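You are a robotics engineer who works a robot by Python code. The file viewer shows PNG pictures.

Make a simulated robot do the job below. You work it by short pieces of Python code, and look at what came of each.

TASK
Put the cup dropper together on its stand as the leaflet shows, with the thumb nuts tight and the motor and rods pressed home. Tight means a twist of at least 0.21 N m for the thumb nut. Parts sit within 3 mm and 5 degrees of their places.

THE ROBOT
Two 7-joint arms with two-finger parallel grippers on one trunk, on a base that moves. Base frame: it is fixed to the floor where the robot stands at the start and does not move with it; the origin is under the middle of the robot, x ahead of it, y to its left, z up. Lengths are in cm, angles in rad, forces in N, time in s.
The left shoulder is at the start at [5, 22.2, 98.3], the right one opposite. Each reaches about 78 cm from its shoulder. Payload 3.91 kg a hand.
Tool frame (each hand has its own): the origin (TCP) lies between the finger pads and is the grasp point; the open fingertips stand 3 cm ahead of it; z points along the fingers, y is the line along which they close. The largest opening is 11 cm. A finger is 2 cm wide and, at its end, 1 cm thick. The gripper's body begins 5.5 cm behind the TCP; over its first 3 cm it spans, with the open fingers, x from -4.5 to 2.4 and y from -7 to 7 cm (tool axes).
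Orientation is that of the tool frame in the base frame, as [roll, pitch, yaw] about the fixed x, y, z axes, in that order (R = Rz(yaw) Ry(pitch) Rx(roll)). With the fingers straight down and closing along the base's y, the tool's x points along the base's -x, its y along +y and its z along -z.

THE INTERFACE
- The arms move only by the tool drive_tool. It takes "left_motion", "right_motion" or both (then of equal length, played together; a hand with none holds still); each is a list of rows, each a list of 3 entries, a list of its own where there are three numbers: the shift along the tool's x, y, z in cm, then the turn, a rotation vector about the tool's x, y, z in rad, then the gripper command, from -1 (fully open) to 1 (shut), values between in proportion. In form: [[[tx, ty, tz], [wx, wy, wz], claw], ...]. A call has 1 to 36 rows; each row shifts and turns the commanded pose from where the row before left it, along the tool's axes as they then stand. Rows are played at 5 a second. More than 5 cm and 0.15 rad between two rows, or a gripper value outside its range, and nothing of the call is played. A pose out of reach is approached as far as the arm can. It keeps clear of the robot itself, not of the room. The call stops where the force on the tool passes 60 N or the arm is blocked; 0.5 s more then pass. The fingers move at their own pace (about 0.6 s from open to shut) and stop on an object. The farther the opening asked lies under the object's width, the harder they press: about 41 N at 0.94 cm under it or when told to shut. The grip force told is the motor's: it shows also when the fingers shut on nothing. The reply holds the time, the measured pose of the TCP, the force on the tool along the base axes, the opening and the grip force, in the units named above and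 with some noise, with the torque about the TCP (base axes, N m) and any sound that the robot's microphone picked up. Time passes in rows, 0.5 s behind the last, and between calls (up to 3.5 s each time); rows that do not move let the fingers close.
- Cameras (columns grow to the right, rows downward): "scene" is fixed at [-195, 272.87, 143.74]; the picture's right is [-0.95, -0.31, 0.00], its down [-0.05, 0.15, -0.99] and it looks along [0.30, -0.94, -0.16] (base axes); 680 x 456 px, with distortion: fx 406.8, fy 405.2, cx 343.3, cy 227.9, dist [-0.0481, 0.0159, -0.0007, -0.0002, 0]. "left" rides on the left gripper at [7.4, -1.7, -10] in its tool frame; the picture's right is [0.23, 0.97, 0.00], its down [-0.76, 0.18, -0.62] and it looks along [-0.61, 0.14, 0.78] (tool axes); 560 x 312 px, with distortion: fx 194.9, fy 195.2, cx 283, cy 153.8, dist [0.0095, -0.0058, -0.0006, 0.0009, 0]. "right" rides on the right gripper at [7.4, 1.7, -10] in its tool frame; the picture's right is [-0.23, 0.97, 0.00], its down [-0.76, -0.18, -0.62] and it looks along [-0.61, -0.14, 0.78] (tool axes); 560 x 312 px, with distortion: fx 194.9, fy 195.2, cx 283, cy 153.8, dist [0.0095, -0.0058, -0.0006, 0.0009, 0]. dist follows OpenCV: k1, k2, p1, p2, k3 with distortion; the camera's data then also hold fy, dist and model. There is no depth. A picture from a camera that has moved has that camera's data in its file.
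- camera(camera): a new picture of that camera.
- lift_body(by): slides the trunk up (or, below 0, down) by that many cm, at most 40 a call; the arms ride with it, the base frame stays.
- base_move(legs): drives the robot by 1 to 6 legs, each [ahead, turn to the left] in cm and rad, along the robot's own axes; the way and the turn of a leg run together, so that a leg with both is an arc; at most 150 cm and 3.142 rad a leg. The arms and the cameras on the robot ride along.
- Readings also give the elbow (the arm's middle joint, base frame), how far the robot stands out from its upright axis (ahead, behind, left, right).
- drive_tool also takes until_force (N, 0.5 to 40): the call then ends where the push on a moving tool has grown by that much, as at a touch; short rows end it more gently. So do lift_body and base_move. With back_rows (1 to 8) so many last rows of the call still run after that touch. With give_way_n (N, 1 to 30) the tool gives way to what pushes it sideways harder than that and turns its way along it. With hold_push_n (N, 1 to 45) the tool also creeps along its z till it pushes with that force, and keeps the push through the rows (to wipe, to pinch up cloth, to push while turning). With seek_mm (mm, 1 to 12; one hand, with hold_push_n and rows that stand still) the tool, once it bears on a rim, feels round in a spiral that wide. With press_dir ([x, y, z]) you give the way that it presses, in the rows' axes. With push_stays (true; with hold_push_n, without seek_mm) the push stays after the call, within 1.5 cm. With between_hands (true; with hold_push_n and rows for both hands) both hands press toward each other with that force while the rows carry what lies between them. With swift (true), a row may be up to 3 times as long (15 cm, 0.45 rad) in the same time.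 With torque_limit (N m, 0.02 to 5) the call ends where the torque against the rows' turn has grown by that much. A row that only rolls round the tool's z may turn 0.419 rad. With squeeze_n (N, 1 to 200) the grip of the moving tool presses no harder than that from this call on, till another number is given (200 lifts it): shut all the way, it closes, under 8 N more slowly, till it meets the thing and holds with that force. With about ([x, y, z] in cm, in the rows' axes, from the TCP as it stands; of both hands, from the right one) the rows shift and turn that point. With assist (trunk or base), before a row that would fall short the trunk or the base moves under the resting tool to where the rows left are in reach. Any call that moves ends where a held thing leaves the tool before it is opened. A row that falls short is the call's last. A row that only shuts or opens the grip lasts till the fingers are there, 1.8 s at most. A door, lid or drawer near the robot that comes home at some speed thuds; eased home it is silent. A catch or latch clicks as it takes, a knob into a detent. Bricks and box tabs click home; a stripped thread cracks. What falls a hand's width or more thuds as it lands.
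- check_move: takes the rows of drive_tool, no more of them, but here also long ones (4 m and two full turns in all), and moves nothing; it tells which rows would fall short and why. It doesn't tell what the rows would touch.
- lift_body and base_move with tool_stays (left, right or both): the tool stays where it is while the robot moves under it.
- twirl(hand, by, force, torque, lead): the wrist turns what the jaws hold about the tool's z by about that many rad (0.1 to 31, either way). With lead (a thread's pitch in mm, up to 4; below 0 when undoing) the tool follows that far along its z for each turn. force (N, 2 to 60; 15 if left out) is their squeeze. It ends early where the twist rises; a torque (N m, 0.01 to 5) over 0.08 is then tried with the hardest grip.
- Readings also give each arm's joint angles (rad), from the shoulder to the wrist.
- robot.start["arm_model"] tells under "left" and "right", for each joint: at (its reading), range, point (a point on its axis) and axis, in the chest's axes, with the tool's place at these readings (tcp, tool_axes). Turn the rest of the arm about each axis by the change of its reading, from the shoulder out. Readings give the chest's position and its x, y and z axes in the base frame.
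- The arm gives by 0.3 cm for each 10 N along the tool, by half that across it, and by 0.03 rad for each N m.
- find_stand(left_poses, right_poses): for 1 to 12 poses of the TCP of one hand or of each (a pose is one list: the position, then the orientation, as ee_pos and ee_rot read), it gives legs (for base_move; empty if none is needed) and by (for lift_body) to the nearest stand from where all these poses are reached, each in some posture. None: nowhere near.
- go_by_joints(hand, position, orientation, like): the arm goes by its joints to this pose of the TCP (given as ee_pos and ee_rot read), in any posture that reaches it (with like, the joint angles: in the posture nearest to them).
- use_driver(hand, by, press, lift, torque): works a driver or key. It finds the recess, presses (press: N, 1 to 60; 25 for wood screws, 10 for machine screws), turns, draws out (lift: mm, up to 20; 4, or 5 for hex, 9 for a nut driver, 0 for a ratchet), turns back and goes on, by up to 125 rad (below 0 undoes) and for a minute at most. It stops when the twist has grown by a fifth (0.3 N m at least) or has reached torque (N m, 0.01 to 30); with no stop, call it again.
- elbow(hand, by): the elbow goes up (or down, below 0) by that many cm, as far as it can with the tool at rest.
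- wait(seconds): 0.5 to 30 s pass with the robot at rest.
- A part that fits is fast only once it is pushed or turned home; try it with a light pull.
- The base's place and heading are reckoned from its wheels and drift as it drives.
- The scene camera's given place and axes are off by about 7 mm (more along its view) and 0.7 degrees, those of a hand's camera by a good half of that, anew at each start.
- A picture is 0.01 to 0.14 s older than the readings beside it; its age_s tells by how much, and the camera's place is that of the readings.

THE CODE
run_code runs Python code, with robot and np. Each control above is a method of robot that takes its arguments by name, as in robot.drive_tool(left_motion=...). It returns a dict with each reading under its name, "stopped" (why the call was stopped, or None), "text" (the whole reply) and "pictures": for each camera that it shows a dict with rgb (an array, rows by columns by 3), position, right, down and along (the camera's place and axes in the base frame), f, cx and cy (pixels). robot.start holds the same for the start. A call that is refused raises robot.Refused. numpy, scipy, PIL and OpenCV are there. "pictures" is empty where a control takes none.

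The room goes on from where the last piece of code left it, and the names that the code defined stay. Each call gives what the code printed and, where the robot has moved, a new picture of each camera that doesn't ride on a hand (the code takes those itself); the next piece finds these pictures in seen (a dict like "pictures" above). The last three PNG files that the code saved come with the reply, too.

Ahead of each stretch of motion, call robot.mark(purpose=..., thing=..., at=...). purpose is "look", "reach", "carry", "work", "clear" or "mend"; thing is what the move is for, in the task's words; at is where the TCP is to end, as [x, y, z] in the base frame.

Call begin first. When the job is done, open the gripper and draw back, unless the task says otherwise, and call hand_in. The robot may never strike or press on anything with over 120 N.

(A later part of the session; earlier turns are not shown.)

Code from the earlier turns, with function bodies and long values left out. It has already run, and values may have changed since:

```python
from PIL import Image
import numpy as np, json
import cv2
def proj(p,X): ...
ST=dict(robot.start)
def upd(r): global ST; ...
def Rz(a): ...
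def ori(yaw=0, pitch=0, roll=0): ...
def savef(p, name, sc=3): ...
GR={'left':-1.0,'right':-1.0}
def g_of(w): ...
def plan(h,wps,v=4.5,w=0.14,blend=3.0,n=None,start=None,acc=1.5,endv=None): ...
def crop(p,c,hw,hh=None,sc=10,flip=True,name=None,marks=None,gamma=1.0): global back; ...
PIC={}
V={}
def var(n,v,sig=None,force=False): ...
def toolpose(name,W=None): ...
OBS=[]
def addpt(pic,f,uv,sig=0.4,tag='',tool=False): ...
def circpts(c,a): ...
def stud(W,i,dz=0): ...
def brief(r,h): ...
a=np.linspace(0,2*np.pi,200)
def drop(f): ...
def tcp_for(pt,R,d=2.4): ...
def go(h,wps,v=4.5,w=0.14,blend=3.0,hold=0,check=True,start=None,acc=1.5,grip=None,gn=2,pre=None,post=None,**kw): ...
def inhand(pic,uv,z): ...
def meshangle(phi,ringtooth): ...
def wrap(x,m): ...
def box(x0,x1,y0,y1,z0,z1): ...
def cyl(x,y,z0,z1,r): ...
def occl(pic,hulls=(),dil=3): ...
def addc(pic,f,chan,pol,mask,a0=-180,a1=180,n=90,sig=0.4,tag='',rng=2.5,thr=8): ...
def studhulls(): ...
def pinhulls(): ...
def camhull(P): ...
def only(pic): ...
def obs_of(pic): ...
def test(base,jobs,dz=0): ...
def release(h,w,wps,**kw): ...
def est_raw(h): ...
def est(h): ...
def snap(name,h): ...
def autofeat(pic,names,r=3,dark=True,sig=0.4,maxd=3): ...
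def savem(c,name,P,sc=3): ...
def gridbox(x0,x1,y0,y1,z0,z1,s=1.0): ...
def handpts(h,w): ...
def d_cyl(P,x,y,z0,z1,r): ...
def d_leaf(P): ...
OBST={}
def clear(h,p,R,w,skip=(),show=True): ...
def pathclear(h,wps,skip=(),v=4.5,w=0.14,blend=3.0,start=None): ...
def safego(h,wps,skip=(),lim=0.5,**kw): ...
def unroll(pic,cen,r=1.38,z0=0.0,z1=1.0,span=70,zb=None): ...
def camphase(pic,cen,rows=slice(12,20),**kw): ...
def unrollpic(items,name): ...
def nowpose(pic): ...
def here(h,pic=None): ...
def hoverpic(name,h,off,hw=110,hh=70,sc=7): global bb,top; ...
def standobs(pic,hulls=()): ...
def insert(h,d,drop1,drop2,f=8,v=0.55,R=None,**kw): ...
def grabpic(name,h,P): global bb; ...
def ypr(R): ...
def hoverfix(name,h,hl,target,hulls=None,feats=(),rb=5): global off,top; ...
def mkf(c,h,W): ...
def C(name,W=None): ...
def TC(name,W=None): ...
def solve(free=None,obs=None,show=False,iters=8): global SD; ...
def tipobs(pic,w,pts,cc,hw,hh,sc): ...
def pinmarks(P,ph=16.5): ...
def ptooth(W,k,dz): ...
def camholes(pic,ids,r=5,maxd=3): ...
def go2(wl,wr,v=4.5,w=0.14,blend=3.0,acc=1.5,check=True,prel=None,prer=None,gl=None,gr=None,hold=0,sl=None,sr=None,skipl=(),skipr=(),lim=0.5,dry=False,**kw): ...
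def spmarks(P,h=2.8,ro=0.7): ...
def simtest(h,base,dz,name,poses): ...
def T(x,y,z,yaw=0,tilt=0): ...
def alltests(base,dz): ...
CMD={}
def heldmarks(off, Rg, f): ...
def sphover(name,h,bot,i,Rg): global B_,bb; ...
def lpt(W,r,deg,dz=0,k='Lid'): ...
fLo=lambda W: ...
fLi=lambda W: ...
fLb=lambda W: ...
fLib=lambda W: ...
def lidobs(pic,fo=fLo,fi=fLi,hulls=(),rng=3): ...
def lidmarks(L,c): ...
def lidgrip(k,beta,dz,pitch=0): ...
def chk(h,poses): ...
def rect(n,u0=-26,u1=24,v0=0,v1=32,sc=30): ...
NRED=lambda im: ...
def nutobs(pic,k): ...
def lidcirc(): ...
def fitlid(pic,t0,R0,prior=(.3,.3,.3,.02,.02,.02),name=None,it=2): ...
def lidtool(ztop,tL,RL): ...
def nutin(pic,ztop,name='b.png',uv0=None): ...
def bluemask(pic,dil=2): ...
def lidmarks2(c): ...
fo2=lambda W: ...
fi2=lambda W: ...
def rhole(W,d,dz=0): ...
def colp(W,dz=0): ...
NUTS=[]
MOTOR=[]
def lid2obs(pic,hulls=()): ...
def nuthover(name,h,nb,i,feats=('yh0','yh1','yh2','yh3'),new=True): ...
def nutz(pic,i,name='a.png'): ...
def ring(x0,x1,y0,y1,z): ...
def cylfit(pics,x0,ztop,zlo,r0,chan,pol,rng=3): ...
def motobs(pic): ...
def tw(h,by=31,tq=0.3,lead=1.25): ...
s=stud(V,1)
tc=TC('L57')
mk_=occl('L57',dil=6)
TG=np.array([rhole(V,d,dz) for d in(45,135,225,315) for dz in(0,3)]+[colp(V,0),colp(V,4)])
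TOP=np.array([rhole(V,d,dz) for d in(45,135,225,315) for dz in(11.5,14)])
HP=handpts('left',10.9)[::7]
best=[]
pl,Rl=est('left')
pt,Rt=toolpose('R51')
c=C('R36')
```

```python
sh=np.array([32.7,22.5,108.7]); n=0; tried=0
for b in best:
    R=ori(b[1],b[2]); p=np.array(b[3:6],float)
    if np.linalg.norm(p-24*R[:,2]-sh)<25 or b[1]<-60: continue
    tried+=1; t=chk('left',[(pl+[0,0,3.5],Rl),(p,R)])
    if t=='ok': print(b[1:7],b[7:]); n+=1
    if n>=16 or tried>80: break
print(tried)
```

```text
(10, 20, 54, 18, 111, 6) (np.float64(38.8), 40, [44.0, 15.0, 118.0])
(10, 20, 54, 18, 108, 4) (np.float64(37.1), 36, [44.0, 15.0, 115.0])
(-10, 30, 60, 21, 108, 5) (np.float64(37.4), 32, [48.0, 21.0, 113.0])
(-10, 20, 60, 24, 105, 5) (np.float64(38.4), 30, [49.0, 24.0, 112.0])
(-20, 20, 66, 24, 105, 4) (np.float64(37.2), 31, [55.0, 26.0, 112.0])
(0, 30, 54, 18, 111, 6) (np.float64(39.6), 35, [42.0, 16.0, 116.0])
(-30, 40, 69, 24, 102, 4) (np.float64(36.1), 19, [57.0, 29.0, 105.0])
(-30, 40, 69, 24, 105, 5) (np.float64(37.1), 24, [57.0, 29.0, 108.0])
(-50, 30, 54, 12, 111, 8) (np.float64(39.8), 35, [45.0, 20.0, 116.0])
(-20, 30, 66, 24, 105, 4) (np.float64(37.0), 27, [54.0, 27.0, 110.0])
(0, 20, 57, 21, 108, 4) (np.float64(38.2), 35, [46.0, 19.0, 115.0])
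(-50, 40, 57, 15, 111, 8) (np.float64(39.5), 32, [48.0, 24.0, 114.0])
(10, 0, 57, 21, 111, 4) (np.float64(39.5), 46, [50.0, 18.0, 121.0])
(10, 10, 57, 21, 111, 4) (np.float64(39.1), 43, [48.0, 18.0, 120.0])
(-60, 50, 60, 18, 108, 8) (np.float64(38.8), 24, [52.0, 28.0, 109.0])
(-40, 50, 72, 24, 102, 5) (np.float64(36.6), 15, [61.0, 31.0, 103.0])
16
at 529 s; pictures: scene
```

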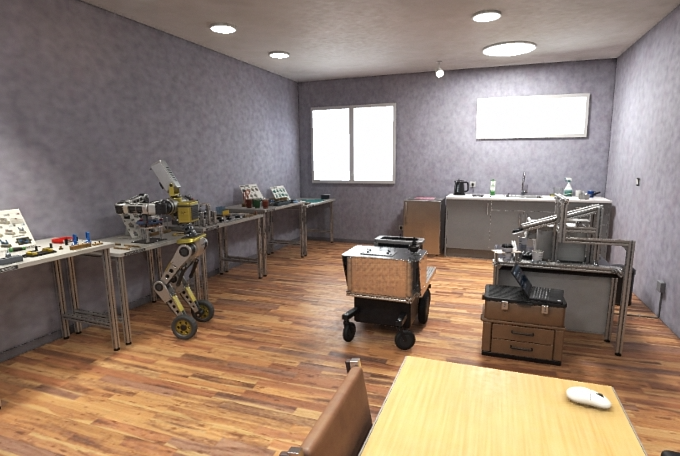

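```python
pt,Rt=toolpose('R51'); mtop=Rt.T@(np.array([*V['mot'],V['zmot'][0]])-pt); mtop[1]=-0.03; max_=Rt.T@np.array([0,0,-1.]); mbot=mtop+5.4*max_
RMc=Rz(10-ypr(Rt)[0])@Rt; cl=colp(V); tgt=cl+[0,0,3.3]-RMc@mbot; pr,Rr=est('right'); print(tgt,mbot)
Rpk=ori(-58,48); ppk=np.array([60.5,18.5,107.5])
wl=[(pl+[0,0,3.5],Rl,GR['left']),(ppk,Rpk,-1)]
wr=[(pr+[0,0,5],Rr,1),(pr+[-3,2,21],Rz(20)@Rr,1),(tgt+[5,-4,4],Rz(-12)@RMc,1),(tgt+[0,0,3],RMc,1),(tgt,RMc,1)]
GRold=dict(GR); GR['right']=1; pre=[[[0,0,0],[0,0,0],1]]*3
go2(wl,wr,v=3.8,acc=2.5,hold=1,prer=pre,sl=(pl,Rl),sr=(pr,Rr),skipl=('nut1','stud1'),skipr=('motor',),dry=True)
rows,seq=plan('right',wr,3.8,0.14,3.0,start=(pr,Rr),acc=2.5)
for p,R,g_ in seq: B=p+R@mbot; print(np.round(B,1),round(np.hypot(*(B[:2]-V['S'][:2])),1),end=' | ')
GR.update(GRold)
```

```text
[ 63.89130677  -3.51849787 102.44502456] [ 8.18124390e-02 -4.67637794e-05  6.02249481e+00]
left clear [(0.68, 'lidS'), (3.55, 'collar'), (4.43, 'plate'), (10.36, 'nut0'), (12.43, 'nut2')]
right clear [(0.58, 'rod0'), (3.37, 'rack'), (4.32, 'leaf'), (5.09, 'collar'), (6.22, 'rod1')]
hands apart 27.5 rows 22
every row is in reach
[ 88.9 -22.2  79.4] 26.5 | [ 88.9 -22.2  81.7] 26.5 | [ 88.5 -22.   85.3] 26.1 | [ 87.9 -21.6  88.9] 25.3 | [ 87.2 -21.1  92.6] 24.5 | [ 86.5 -20.6  96.3] 23.7 | [ 85.4 -19.9  99.1] 22.4 | [ 83.3 -18.3  99.8] 19.8 | [ 81.  -16.6  99.9] 17.0 | [ 78.6 -14.8 100. ] 14.1 | [ 76.3 -13.1 100.1] 11.4 | [ 74.  -11.4 100.2] 8.6 | [ 71.6  -9.6 100.3] 6.1 | [ 69.2  -7.8 100.3] 4.0 | [ 66.5  -5.7 100. ] 3.7 | [64.4 -4.  98.8] 5.4 | [63.8 -3.6 97.2] 6.0 | [63.8 -3.6 96.4] 6.0 |
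at 529 s; pictures: scene
```

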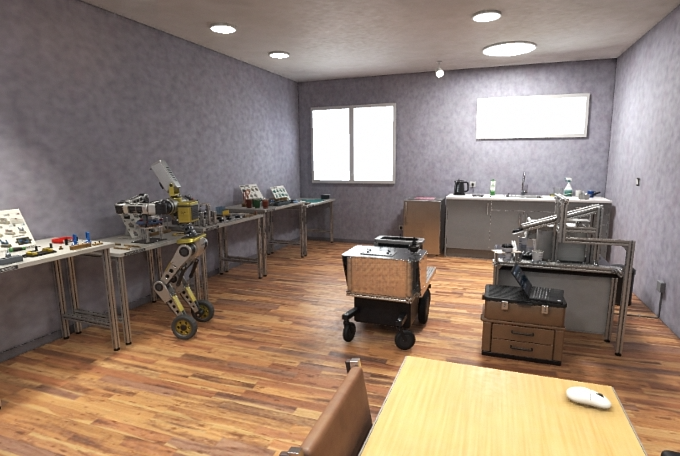

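```python
robot.mark(purpose='carry',thing='motor over the collar (left hand draws back)',at=[float(x) for x in tgt])
GR['right']=1; pre=[[[0,0,0],[0,0,0],1]]*4
r=go2(wl,wr,v=3.8,acc=2.5,hold=1,prer=pre,sl=(pl,Rl),sr=(pr,Rr),skipl=('nut1','stud1'),skipr=('motor',)); OBST.pop('motor')
snap('R52','right'); snap('L58','left'); savef(C('R52'),'a.png'); savef(C('L58'),'b.png')
```

```text
left clear [(0.68, 'lidS'), (3.55, 'collar'), (4.43, 'plate'), (10.36, 'nut0'), (12.43, 'nut2')]
right clear [(0.58, 'rod0'), (3.37, 'rack'), (4.32, 'leaf'), (5.09, 'collar'), (6.22, 'rod1')]
hands apart 27.5 rows 23
left t 533.6 pos [ 60.58  18.76 107.52] ypr [-58.1  48.1  -0.1] F [0.1, -0.1, -0.6] T [0.03, 0.0, -0.03] w 10.99 gf 0.0 stopped: None
   q [0.956, 0.866, -0.284, 2.409, -1.353, 1.545, -3.012] elbow [44.32, 48.4, 98.79] chest [33.19, -0.21, 108.72]
   >> stops so far: 1
   est-aim [0.13 0.15 0.02] [-0.1  -0.01 -0.04]
right t 533.6 pos [ 63.62  -3.4  102.38] ypr [ 9.8  0.1 -0.2] F [-0.2, 0.0, -0.8] T [0.03, 0.0, -0.02] w 2.07 gf 40.5 stopped: None
   q [1.99, 0.661, -1.504, 2.22, -1.112, 1.627, -1.496] elbow [69.0, -31.8, 118.97] chest [33.19, -0.21, 108.72]
   >> stops so far: 1
   est-aim [-0.2  -0.09 -0.02] [ 0.12 -0.03 -0.11]
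at 534 s; pictures: scene, a.png, b.png
```

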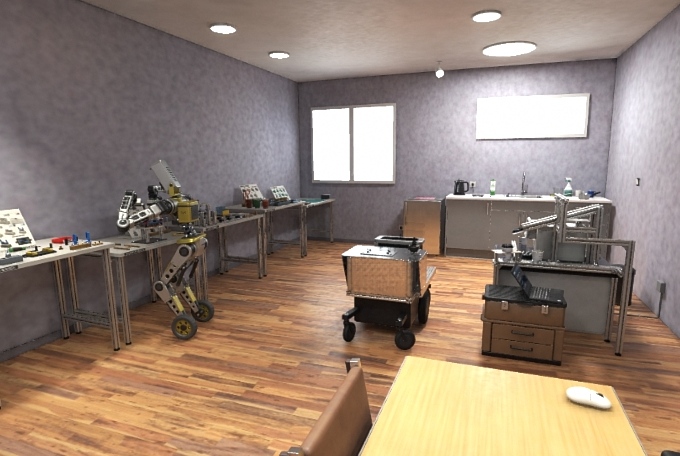

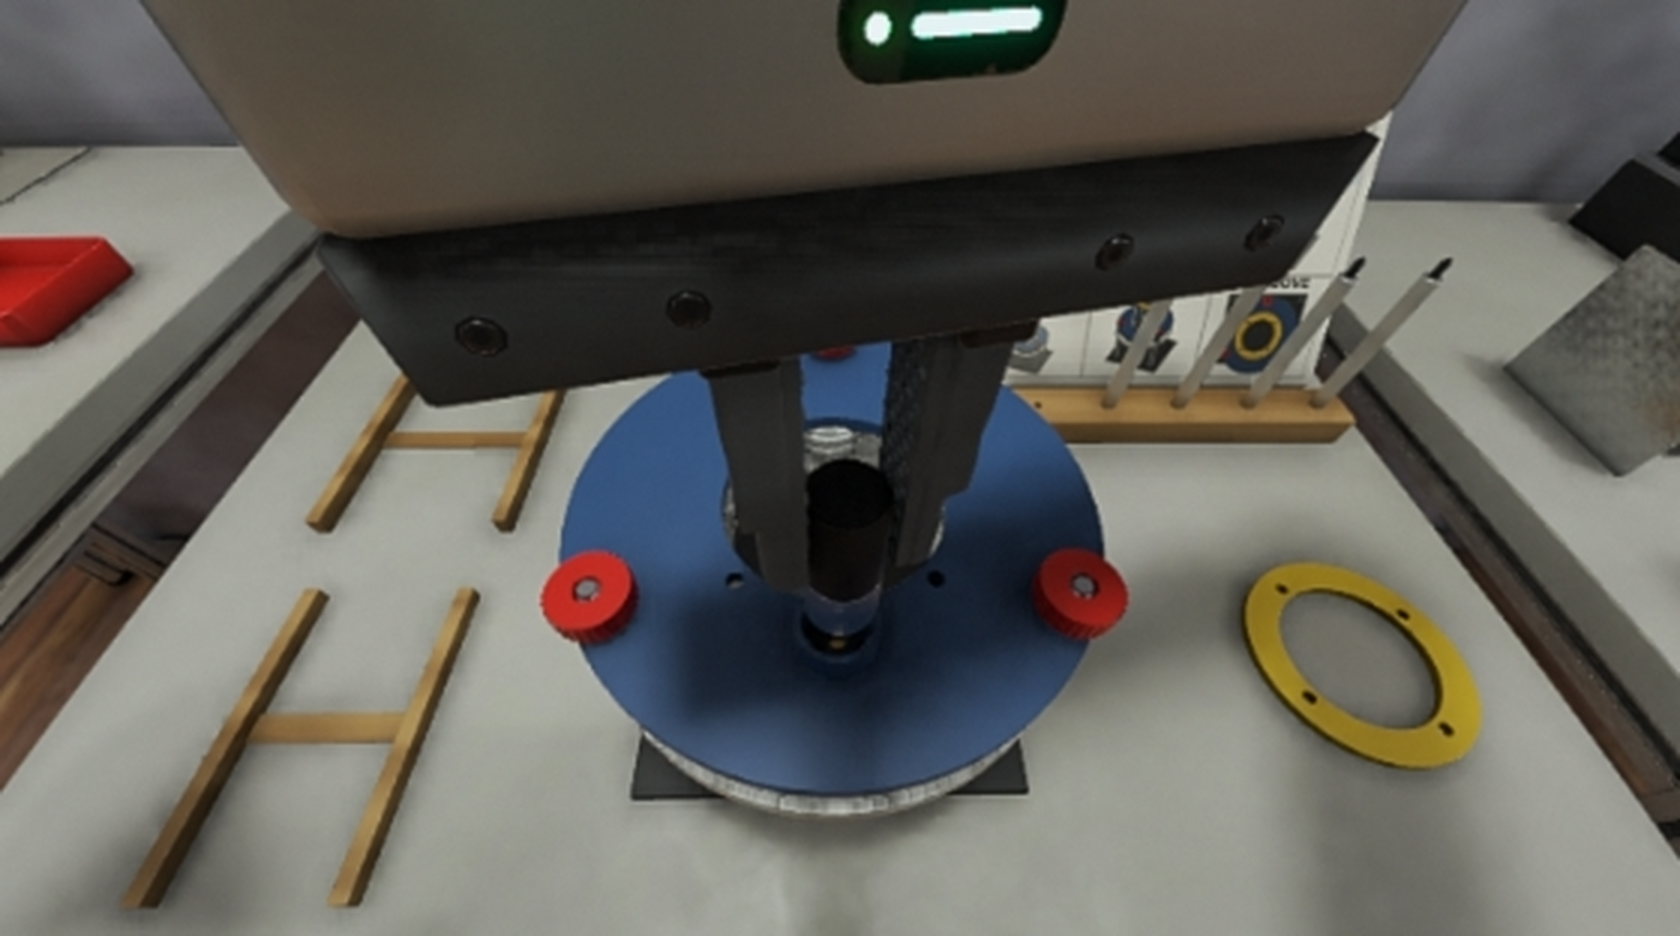

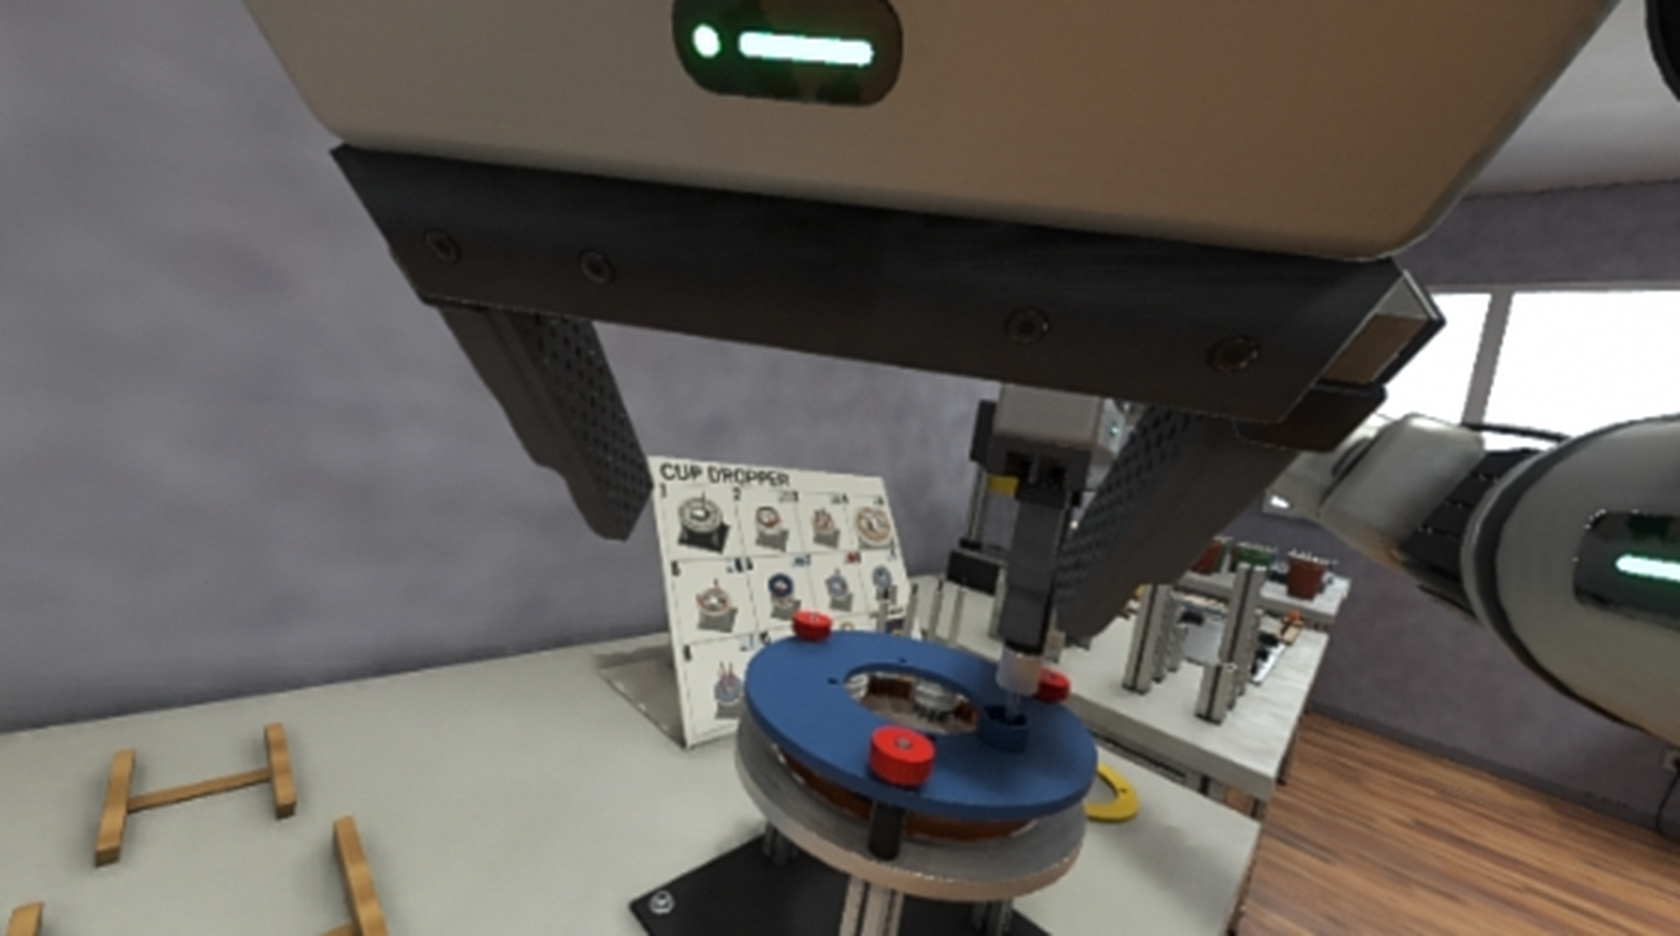

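```python
var('znt',[1.47],[.05]); var('rnt',[1.41],[.03])
def nutring(pic,hulls=()):
    c=C(pic); m=occl(pic,hulls); cp=c['position']
    for i in range(3):
        s=stud(V,i); a0=np.degrees(np.arctan2(cp[1]-s[1],cp[0]-s[0])); uv=proj(c,stud(V,i,5))
        if not(10<uv[0]<550 and 10<uv[1]<302): continue
        n=len(addc(pic,lambda W,i=i:[*stud(W,i)[:2],W['Lid2'][2]+W['znt'][0],W['rnt'][0]],NRED,-1,m,a0+80,a0+280,n=20,tag='nutring%d'%i,thr=15,rng=2.2)); print(' nut',i,n,end='')
    print()
pt,Rt=toolpose('R52'); B=pt+Rt@mbot; mh=cyl(B[0],B[1],B[2]-2.6,B[2]+5.5,1.25)
lid2obs('R52',[mh]); nutring('R52',[mh]); autofeat('R52',['yh0','yh1','yh2','yh3'],r=3,maxd=2)
lid2obs('L58',[mh]); nutring('L58',[mh]); solve(); print(np.round(V['pic_R52'],3),np.round(V['pic_L58'],3),V['znt'],V['rnt'])
def motview(pr_,pl_):
    pt,Rt=toolpose(pr_); B=pt+Rt@mbot; T_=pt+Rt@mtop; cl=colp(V)
    Mm=np.vstack([circpts([*T_,1.03],a[::4]),circpts([*B,1.12],a[::4]),circpts([*(B+(T_-B)*2/5.4),1.1],a[::4])]); Mc=np.vstack([circpts([cl[0],cl[1],cl[2]+1.2,r_],a[::4]) for r_ in(1.15,1.5)]+[circpts([*cl,.36],a[::6])])
    c=C(pr_); crop(c,proj(c,B+[0,0,1]),42,45,sc=11,name='a.png',gamma=0.55,marks=[proj(c,Mm),(proj(c,Mc),(255,255,0))])
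    c=C(pl_); crop(c,proj(c,B-[0,0,.5]),26,24,sc=20,name='b.png',gamma=0.6,marks=[proj(c,Mm),(proj(c,Mc),(255,255,0)),(proj(c,np.array([B-[0,0,k] for k in np.arange(0,3.1,.5)])),(255,0,0))])
    print('need',np.round(cl-B,2),np.round(ypr(Rt),2)); return cl-B
d=motview('R52','L58')
```

```text
R52 rim 31 0 
 nut 0 0 nut 1 20 nut 2 20
   yh0 [-0.8 -0.2]   yh1 [-0.6 -0.1]   yh2 [ 1.  -1.7]   yh3 [-0.6 -0.2]
L58 rim 53 13 45 [0.1 0.3] 315 [ 0.8 -0.6] 
 nut 0 20 nut 1 19 nut 2 8
[-0.026  0.034  0.011  0.    -0.001  0.001] [ 0.001  0.024 -0.019 -0.    -0.    -0.001] [1.5417961] [1.44818847]
need [ 0.23  0.03 -3.28] [ 9.93  0.14 -0.18]
at 534 s; pictures: a.png, b.png
```

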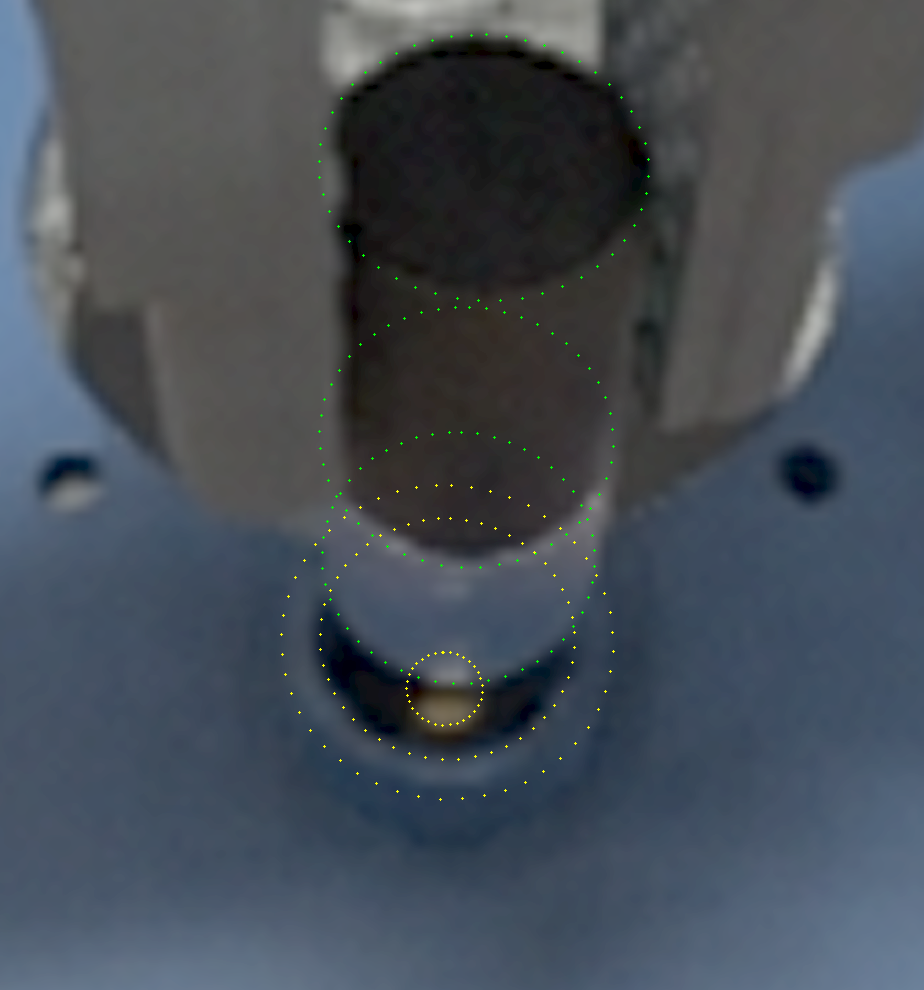

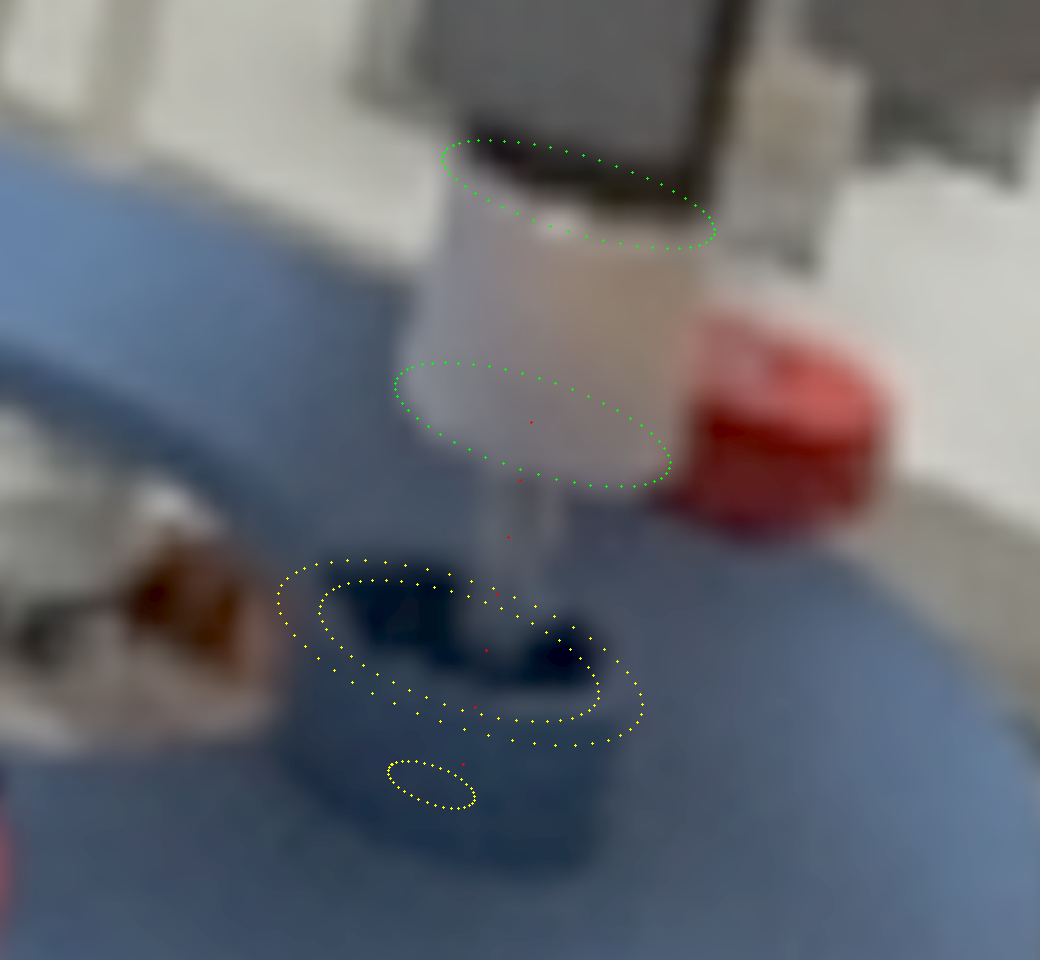

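```python
OBST['collar']=(cl[0],cl[1],93,94.6,1.55)
robot.mark(purpose='carry',thing='motor into the collar',at=[float(x) for x in est('right')[0]+[0.22,0.03,-3.28]])
r=insert('right',(0.22,0.03),0.8,3.6,f=10,v=0.5)
print(r['text'][-300:])
snap('R53','right'); snap('L59','left'); pt,Rt=toolpose('R53'); B=pt+Rt@mbot; mh=cyl(B[0],B[1],B[2]-2.6,B[2]+5.5,1.25); lid2obs('R53',[mh]); nutring('R53',[mh]); lid2obs('L59',[mh]); nutring('L59',[mh]); solve(); d=motview('R53','L59')
```

```text
right t 536.1 pos [63.95 -3.47 99.25] ypr [ 9.8  0.1 -0.2] F [-0.2, 1.1, -0.4] T [0.0, 0.01, 0.01] w 2.07 gf 40.8 stopped: stopped in row 8 (right hand): the force on the tool changed by as much as was asked; the commanded pose now lies on the row's line, as far along as the tool got
   q [1.922, 0.665, -1.55, 2.258, -1.208, 1.581, -1.48] elbow [69.47, -31.46, 117.45] chest [33.19, -0.22, 108.71]
   >> heard: snap
   >> stops so far: 1
   >> stopped in row 8 (right hand): the force on the tool changed by as much as was asked; the commanded pose now lies on the row's line, as far along as the tool got
   est-aim [0.05 0.08 0.44] [ 0.04 -0.   -0.01]
 position: [33.19, -0.22, 108.71]
chest axes: [[0.9726, 0.2326, 0.0], [-0.2326, 0.9726, 0.0], [0.0, 0.0, 1.0]]
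heard: snap
stops so far: 1
stopped in row 8 (right hand): the force on the tool changed by as much as was asked; the commanded pose now lies on the row's line, as far along as the tool got
R53 rim 27 0 
 nut 0 0 nut 1 20 nut 2 20
L59 rim 52 12 45 [-0.2  0.3] 
 nut 0 20 nut 1 20 nut 2 10
need [-0.03 -0.02 -0.11] [ 9.84  0.1  -0.18]
at 536 s; pictures: scene, a.png, b.png
```

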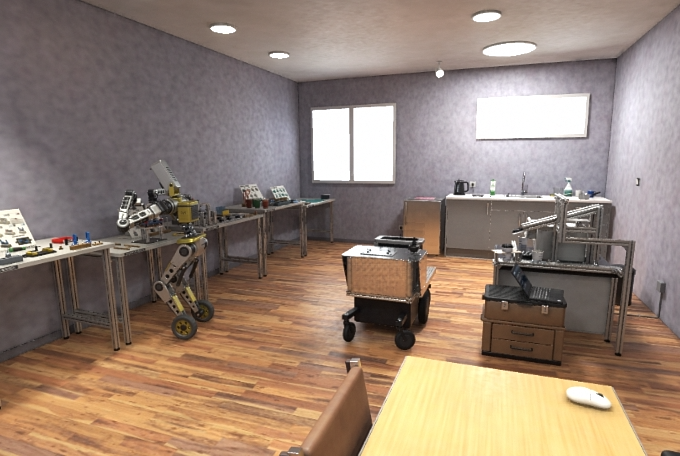

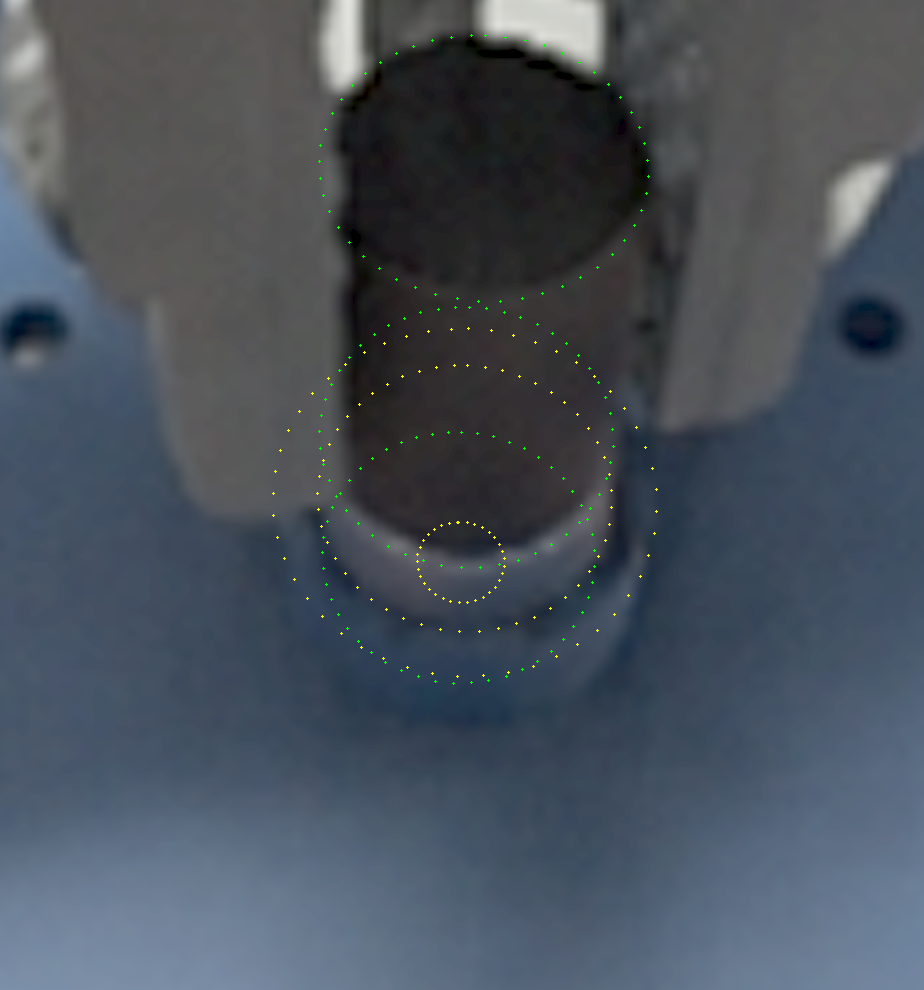

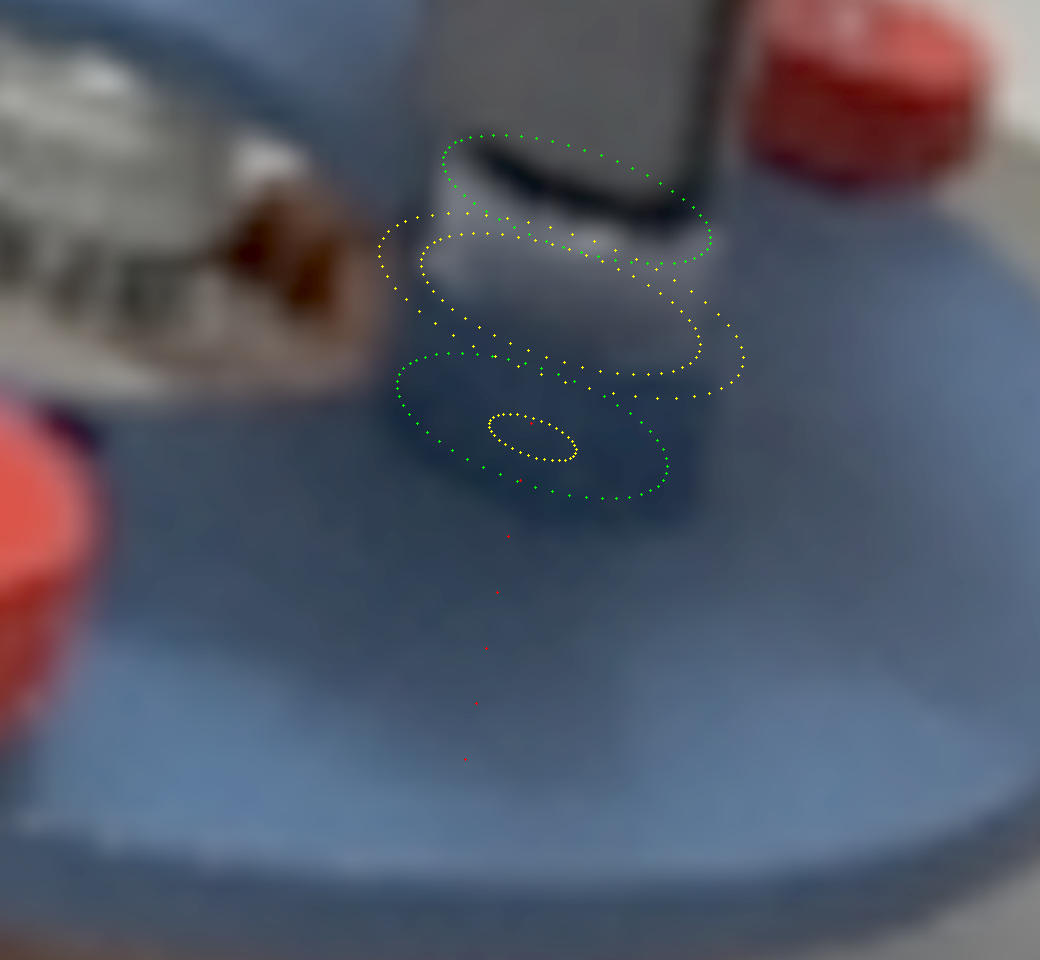

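```python
robot.mark(purpose='work',thing='motor: press home',at=[float(x) for x in est('right')[0]+[0,0,-0.1]])
z0=ST['right_ee_pos'][2]
r=upd(robot.drive_tool(right_motion=[[[0,0,0.3],[0,0,0],1]]*5,until_force=25)); brief(r,'right'); CMD['right']=None; print('sank',round(z0-ST['right_ee_pos'][2],2))
snap('R54','right'); snap('L60','left'); pt,Rt=toolpose('R54'); B=pt+Rt@mbot; mh=cyl(B[0],B[1],B[2]-2.6,B[2]+5.5,1.25); lid2obs('R54',[mh]); nutring('R54',[mh]); lid2obs('L60',[mh]); nutring('L60',[mh]); solve(); d=motview('R54','L60')
```

```text
right t 537.6 pos [63.96 -3.47 99.25] ypr [ 9.8  0.1 -0. ] F [-4.7, 1.9, 0.0] T [0.09, -0.05, 0.0] w 2.07 gf 40.9 stopped: stopped in row 5 (right hand): the force on the tool changed by as much as was asked; the commanded pose now lies on the row's line, as far along as the tool got
   q [1.915, 0.668, -1.543, 2.26, -1.21, 1.583, -1.482] elbow [69.79, -31.8, 117.18] chest [33.16, -0.2, 108.7]
   >> stops so far: 1
   >> stopped in row 5 (right hand): the force on the tool changed by as much as was asked; the commanded pose now lies on the row's line, as far along as the tool got
sank 0.0
R54 rim 27 0 
 nut 0 0 nut 1 20 nut 2 20
L60 rim 52 12 45 [-0.2  0.3] 315 [ 0.  -0.7] 
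 nut 0 20 nut 1 20 nut 2 10
need [-0.04 -0.02 -0.09] [ 9.88  0.06 -0.01]
at 538 s; pictures: scene, a.png, b.png
```

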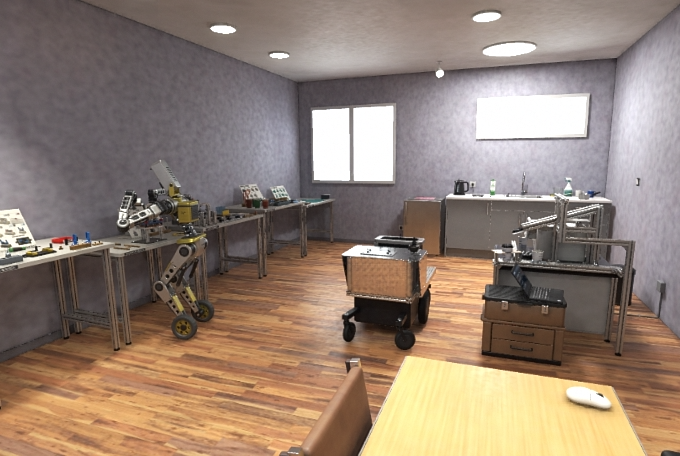

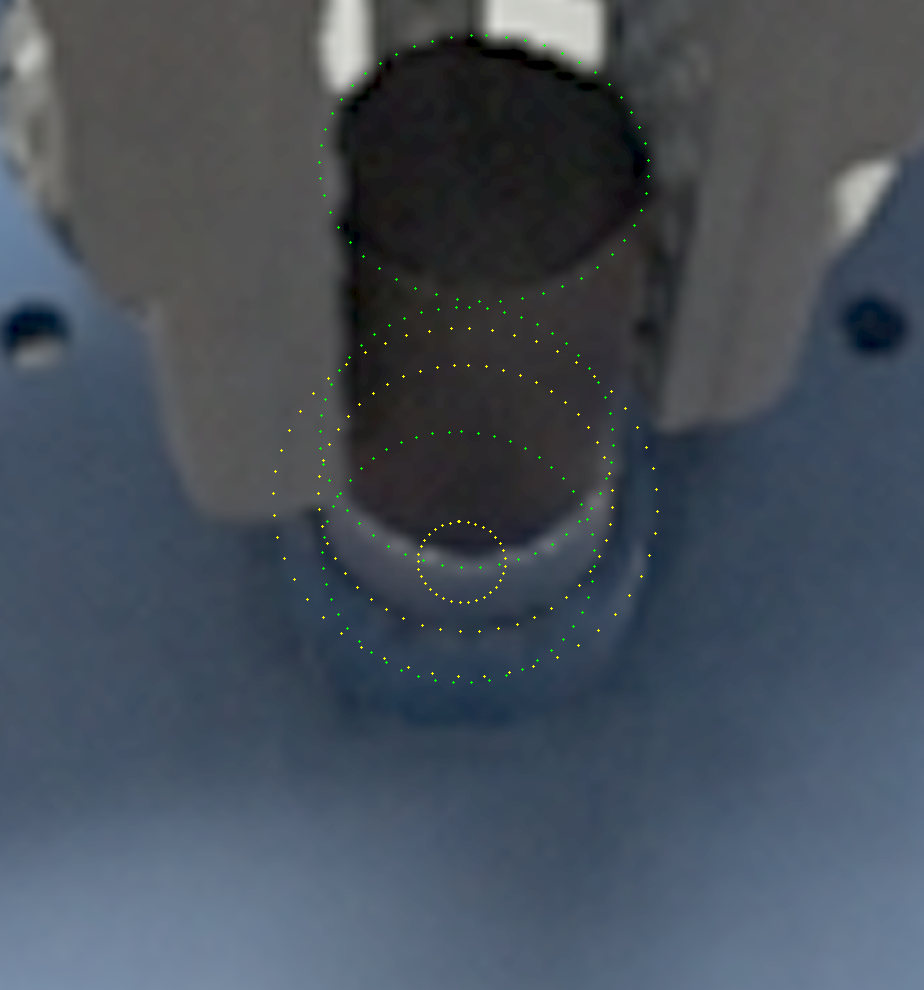

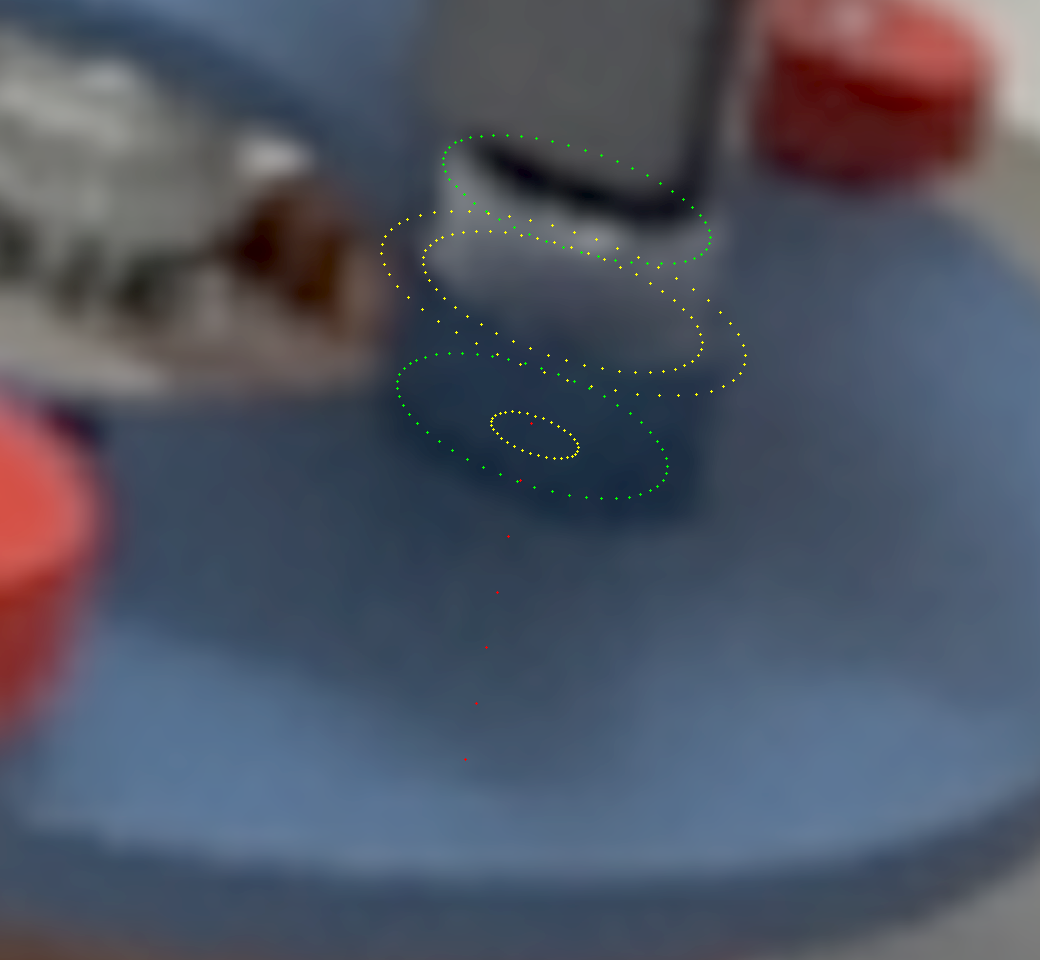

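```python
MOTOR.append(1); OBST['motorS']=(cl[0],cl[1],93,98.7,1.15)
var('rack',[88.63,-28.0,-0.27,-5.8],[1,1,.3,.3]); var('zpeg',[91.0],[1])
def rodxy(W,k): return W['rack'][:2]+k*W['rack'][2:]
ims=[]
for pic in ('R40','R44','R52','L50','R13','R33','R34','R2','L25','L22'):
    c=C(pic); m=occl(pic); row=[]
    for k in range(4):
        uv=proj(c,[*rodxy(V,k),91.0])
        if 6<uv[0]<553 and 6<uv[1]<305 and not m[int(uv[1]),int(uv[0])]:
            im=crop(c,uv,14,14,sc=7,gamma=0.8,marks=[proj(c,np.array([[*rodxy(V,k),z] for z in(91.6,91,90.4,89.4)]))]); cv2.putText(im,'%s %d'%(pic,k),(3,14),0,.5,(255,255,0)); ims.append(im)
while len(ims)%6: ims.append(0*ims[0])
Image.fromarray(np.vstack([np.hstack(ims[i:i+6]) for i in range(0,len(ims),6)])).save('a.png')
```

```text
at 538 s; pictures: a.png
```

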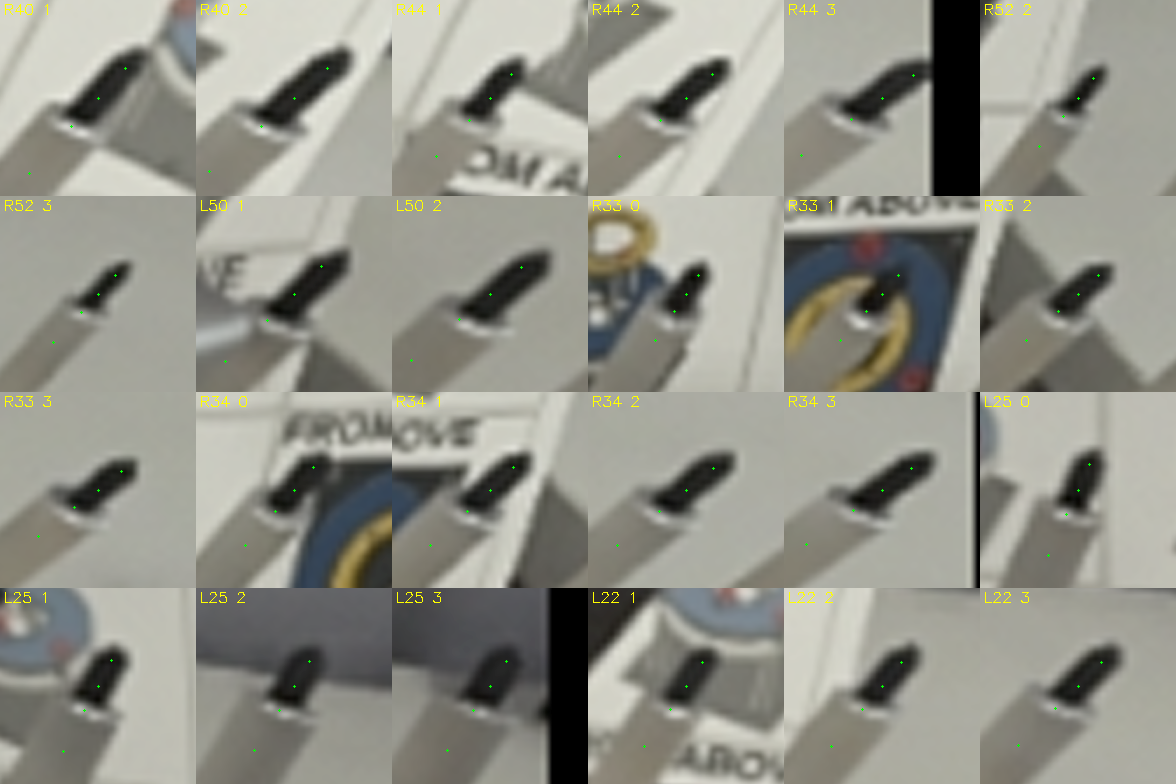

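```python
def pegblob(c,P):
    uv=proj(c,P); g=c['rgb'].astype(float).mean(2); R_=int(np.ceil(np.linalg.norm(proj(c,P+[0,0,1.1])-uv)))+3
    ys,xs=np.mgrid[int(uv[1])-R_:int(uv[1])+R_+1,int(uv[0])-R_:int(uv[0])+R_+1]
    if ys.min()<0 or xs.min()<0 or ys.max()>311 or xs.max()>559: return None
    v=g[ys,xs]; lo=v.min(); hi=np.percentile(v,30); w=np.clip((lo+0.6*(hi-lo)-v)/(0.4*(hi-lo)),0,1); return np.array([(w*xs).sum(),(w*ys).sum()])/w.sum()
V['zpeg'][0]=91.1
for pic,ks in (('R40',(2,)),('R44',(2,)),('R52',(2,3)),('R53',(2,3)),('L50',(2,)),('R33',(3,)),('R34',(2,3)),('L25',(0,1)),('L22',(2,3))):
    for k in ks:
        c=C(pic); P=np.array([*rodxy(V,k),91.1]); q=pegblob(c,P)
        if q is not None: print(pic,k,np.round(q-proj(c,P),1),end=' | '); addpt(pic,lambda W,k=k:[*rodxy(W,k),W['zpeg'][0]],q,0.5,'peg%d'%k)
OBS.append(dict(k='g',pic=None,tool=False,f=lambda W,cam:(rodxy(W,-1)-W['mot'])/0.1,sig=1,tag='rackmot'))
solve(); print(); print(np.round(V['rack'],3),V['zpeg'],np.round(SD['rack'],3),[np.round(rodxy(V,k),2) for k in range(-1,4)],V['mot'])
for k in range(4): OBST['rod%d'%k]=(*rodxy(V,k),75,92,0.55)
ZSH=90.55
Rr0=ori(-15,0); g0=tcp_for([*rodxy(V,0),ZSH-4.0],Rr0,2.9); pr,Rr=est('right'); o=g_of(3.2)
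wr=[(pr+[0,0,4],Rr,o),(pr+[8,-8,4.5],ori(0,0),o),(g0+[-1.5,1.5,10],Rr0,o),(g0+[0,0,7.2],Rr0,o)]
print(pathclear('right',wr,('motorS',),start=(pr,Rr)),chk('right',[(w[0],w[1]) for w in wr]+[(g0,Rr0)]))
```

```text
R40 2 [-1.1  0.9] | R44 2 [0.2 0.4] | R52 2 [-0.3  0.3] | R52 3 [-0.3  0.3] | R53 2 [-0.4  0.4] | R53 3 [-0.5  0.4] | L50 2 [-1.4  0.1] | R33 3 [ 0.3 -0.1] | R34 2 [-0.3  0.2] | L25 0 [0.  0.3] | L25 1 [-0.   0.5] | L22 2 [-0.5  0.7] | L22 3 [-0.5  0.8] | 
[ 88.606 -27.963  -0.284  -5.777] [91.21028092] [0.071 0.068 0.03  0.036] [array([ 88.89, -22.19]), array([ 88.61, -27.96]), array([ 88.32, -33.74]), array([ 88.04, -39.52]), array([ 87.75, -45.29])] [ 88.90533543 -22.19604509]
[(1.96, 'rod0'), (2.08, 'collar'), (3.0, 'rod1'), (3.53, 'lidS'), (5.85, 'nut1')] ok
at 538 s; pictures: scene
```

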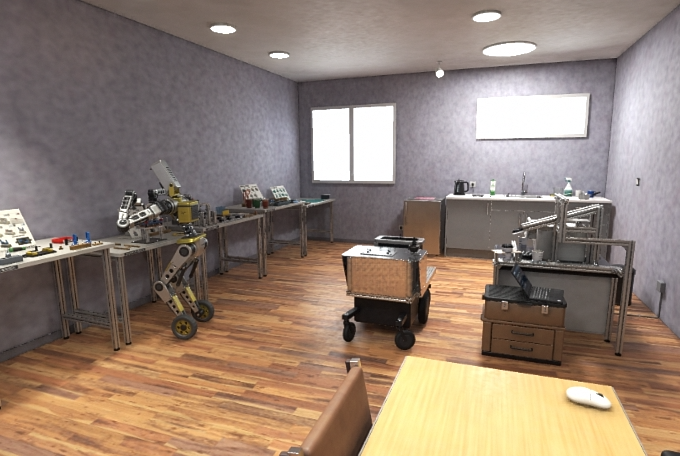

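```python
wr=[(pr+[0,0,4.2],Rr,o),(pr+[8,-8,4.6],ori(0,0),o),(g0+[-1.5,1.5,11],Rr0,o),(g0+[0,0,8],Rr0,o),(g0,Rr0,o)]
robot.mark(purpose='reach',thing='first rod (letting go of the motor)',at=[float(x) for x in g0])
GR['right']=o
r=safego('right',wr,skip=('motorS','rod0'),v=3.6,blend=2.5,acc=3,hold=1,pre=[[[0,0,0],[0,0,0],o]]*2,start=(pr,Rr))
snap('R55','right'); snap('L61','left')
def rodmarks(x,y,z0=78.7,z1=ZSH): return np.vstack([circpts([x,y,z,.5],a[::5]) for z in(z0,z1,(z0+z1)/2)]+[circpts([x,y,z1+1.4,.1],a[::20])])
c=C('R55'); crop(c,(280,156),280,156,sc=3,name='a.png',gamma=0.7,marks=[proj(c,rodmarks(*rodxy(V,k))) for k in range(4)])
crop(c,proj(c,[*rodxy(V,0),85.5]),45,60,sc=9,name='b.png',gamma=0.7,marks=[proj(c,rodmarks(*rodxy(V,0)))])
c=C('L61'); crop(c,proj(c,colp(V,2)),60,45,sc=9,name='c.png',gamma=0.7)
```

```text
clear [(1.7, 'rod1'), (2.21, 'collar'), (3.65, 'lidS'), (4.65, 'nut1'), (4.78, 'rod2')]
right t 542.3 pos [ 88.66 -27.84  89.37] ypr [-14.9  -0.   -0.2] F [-0.4, 0.2, 0.1] T [0.01, 0.01, -0.02] w 3.16 gf 0.2 stopped: None
   q [1.632, 1.112, -1.672, 1.473, -1.541, 1.531, -2.288] elbow [63.65, -42.34, 109.45] chest [33.17, -0.25, 109.02]
   >> stops so far: 1
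   est-aim [ 0.12 -0.02  0.08] [-0.2   0.06  0.15]
at 542 s; pictures: scene, a.png, b.png, c.png
```

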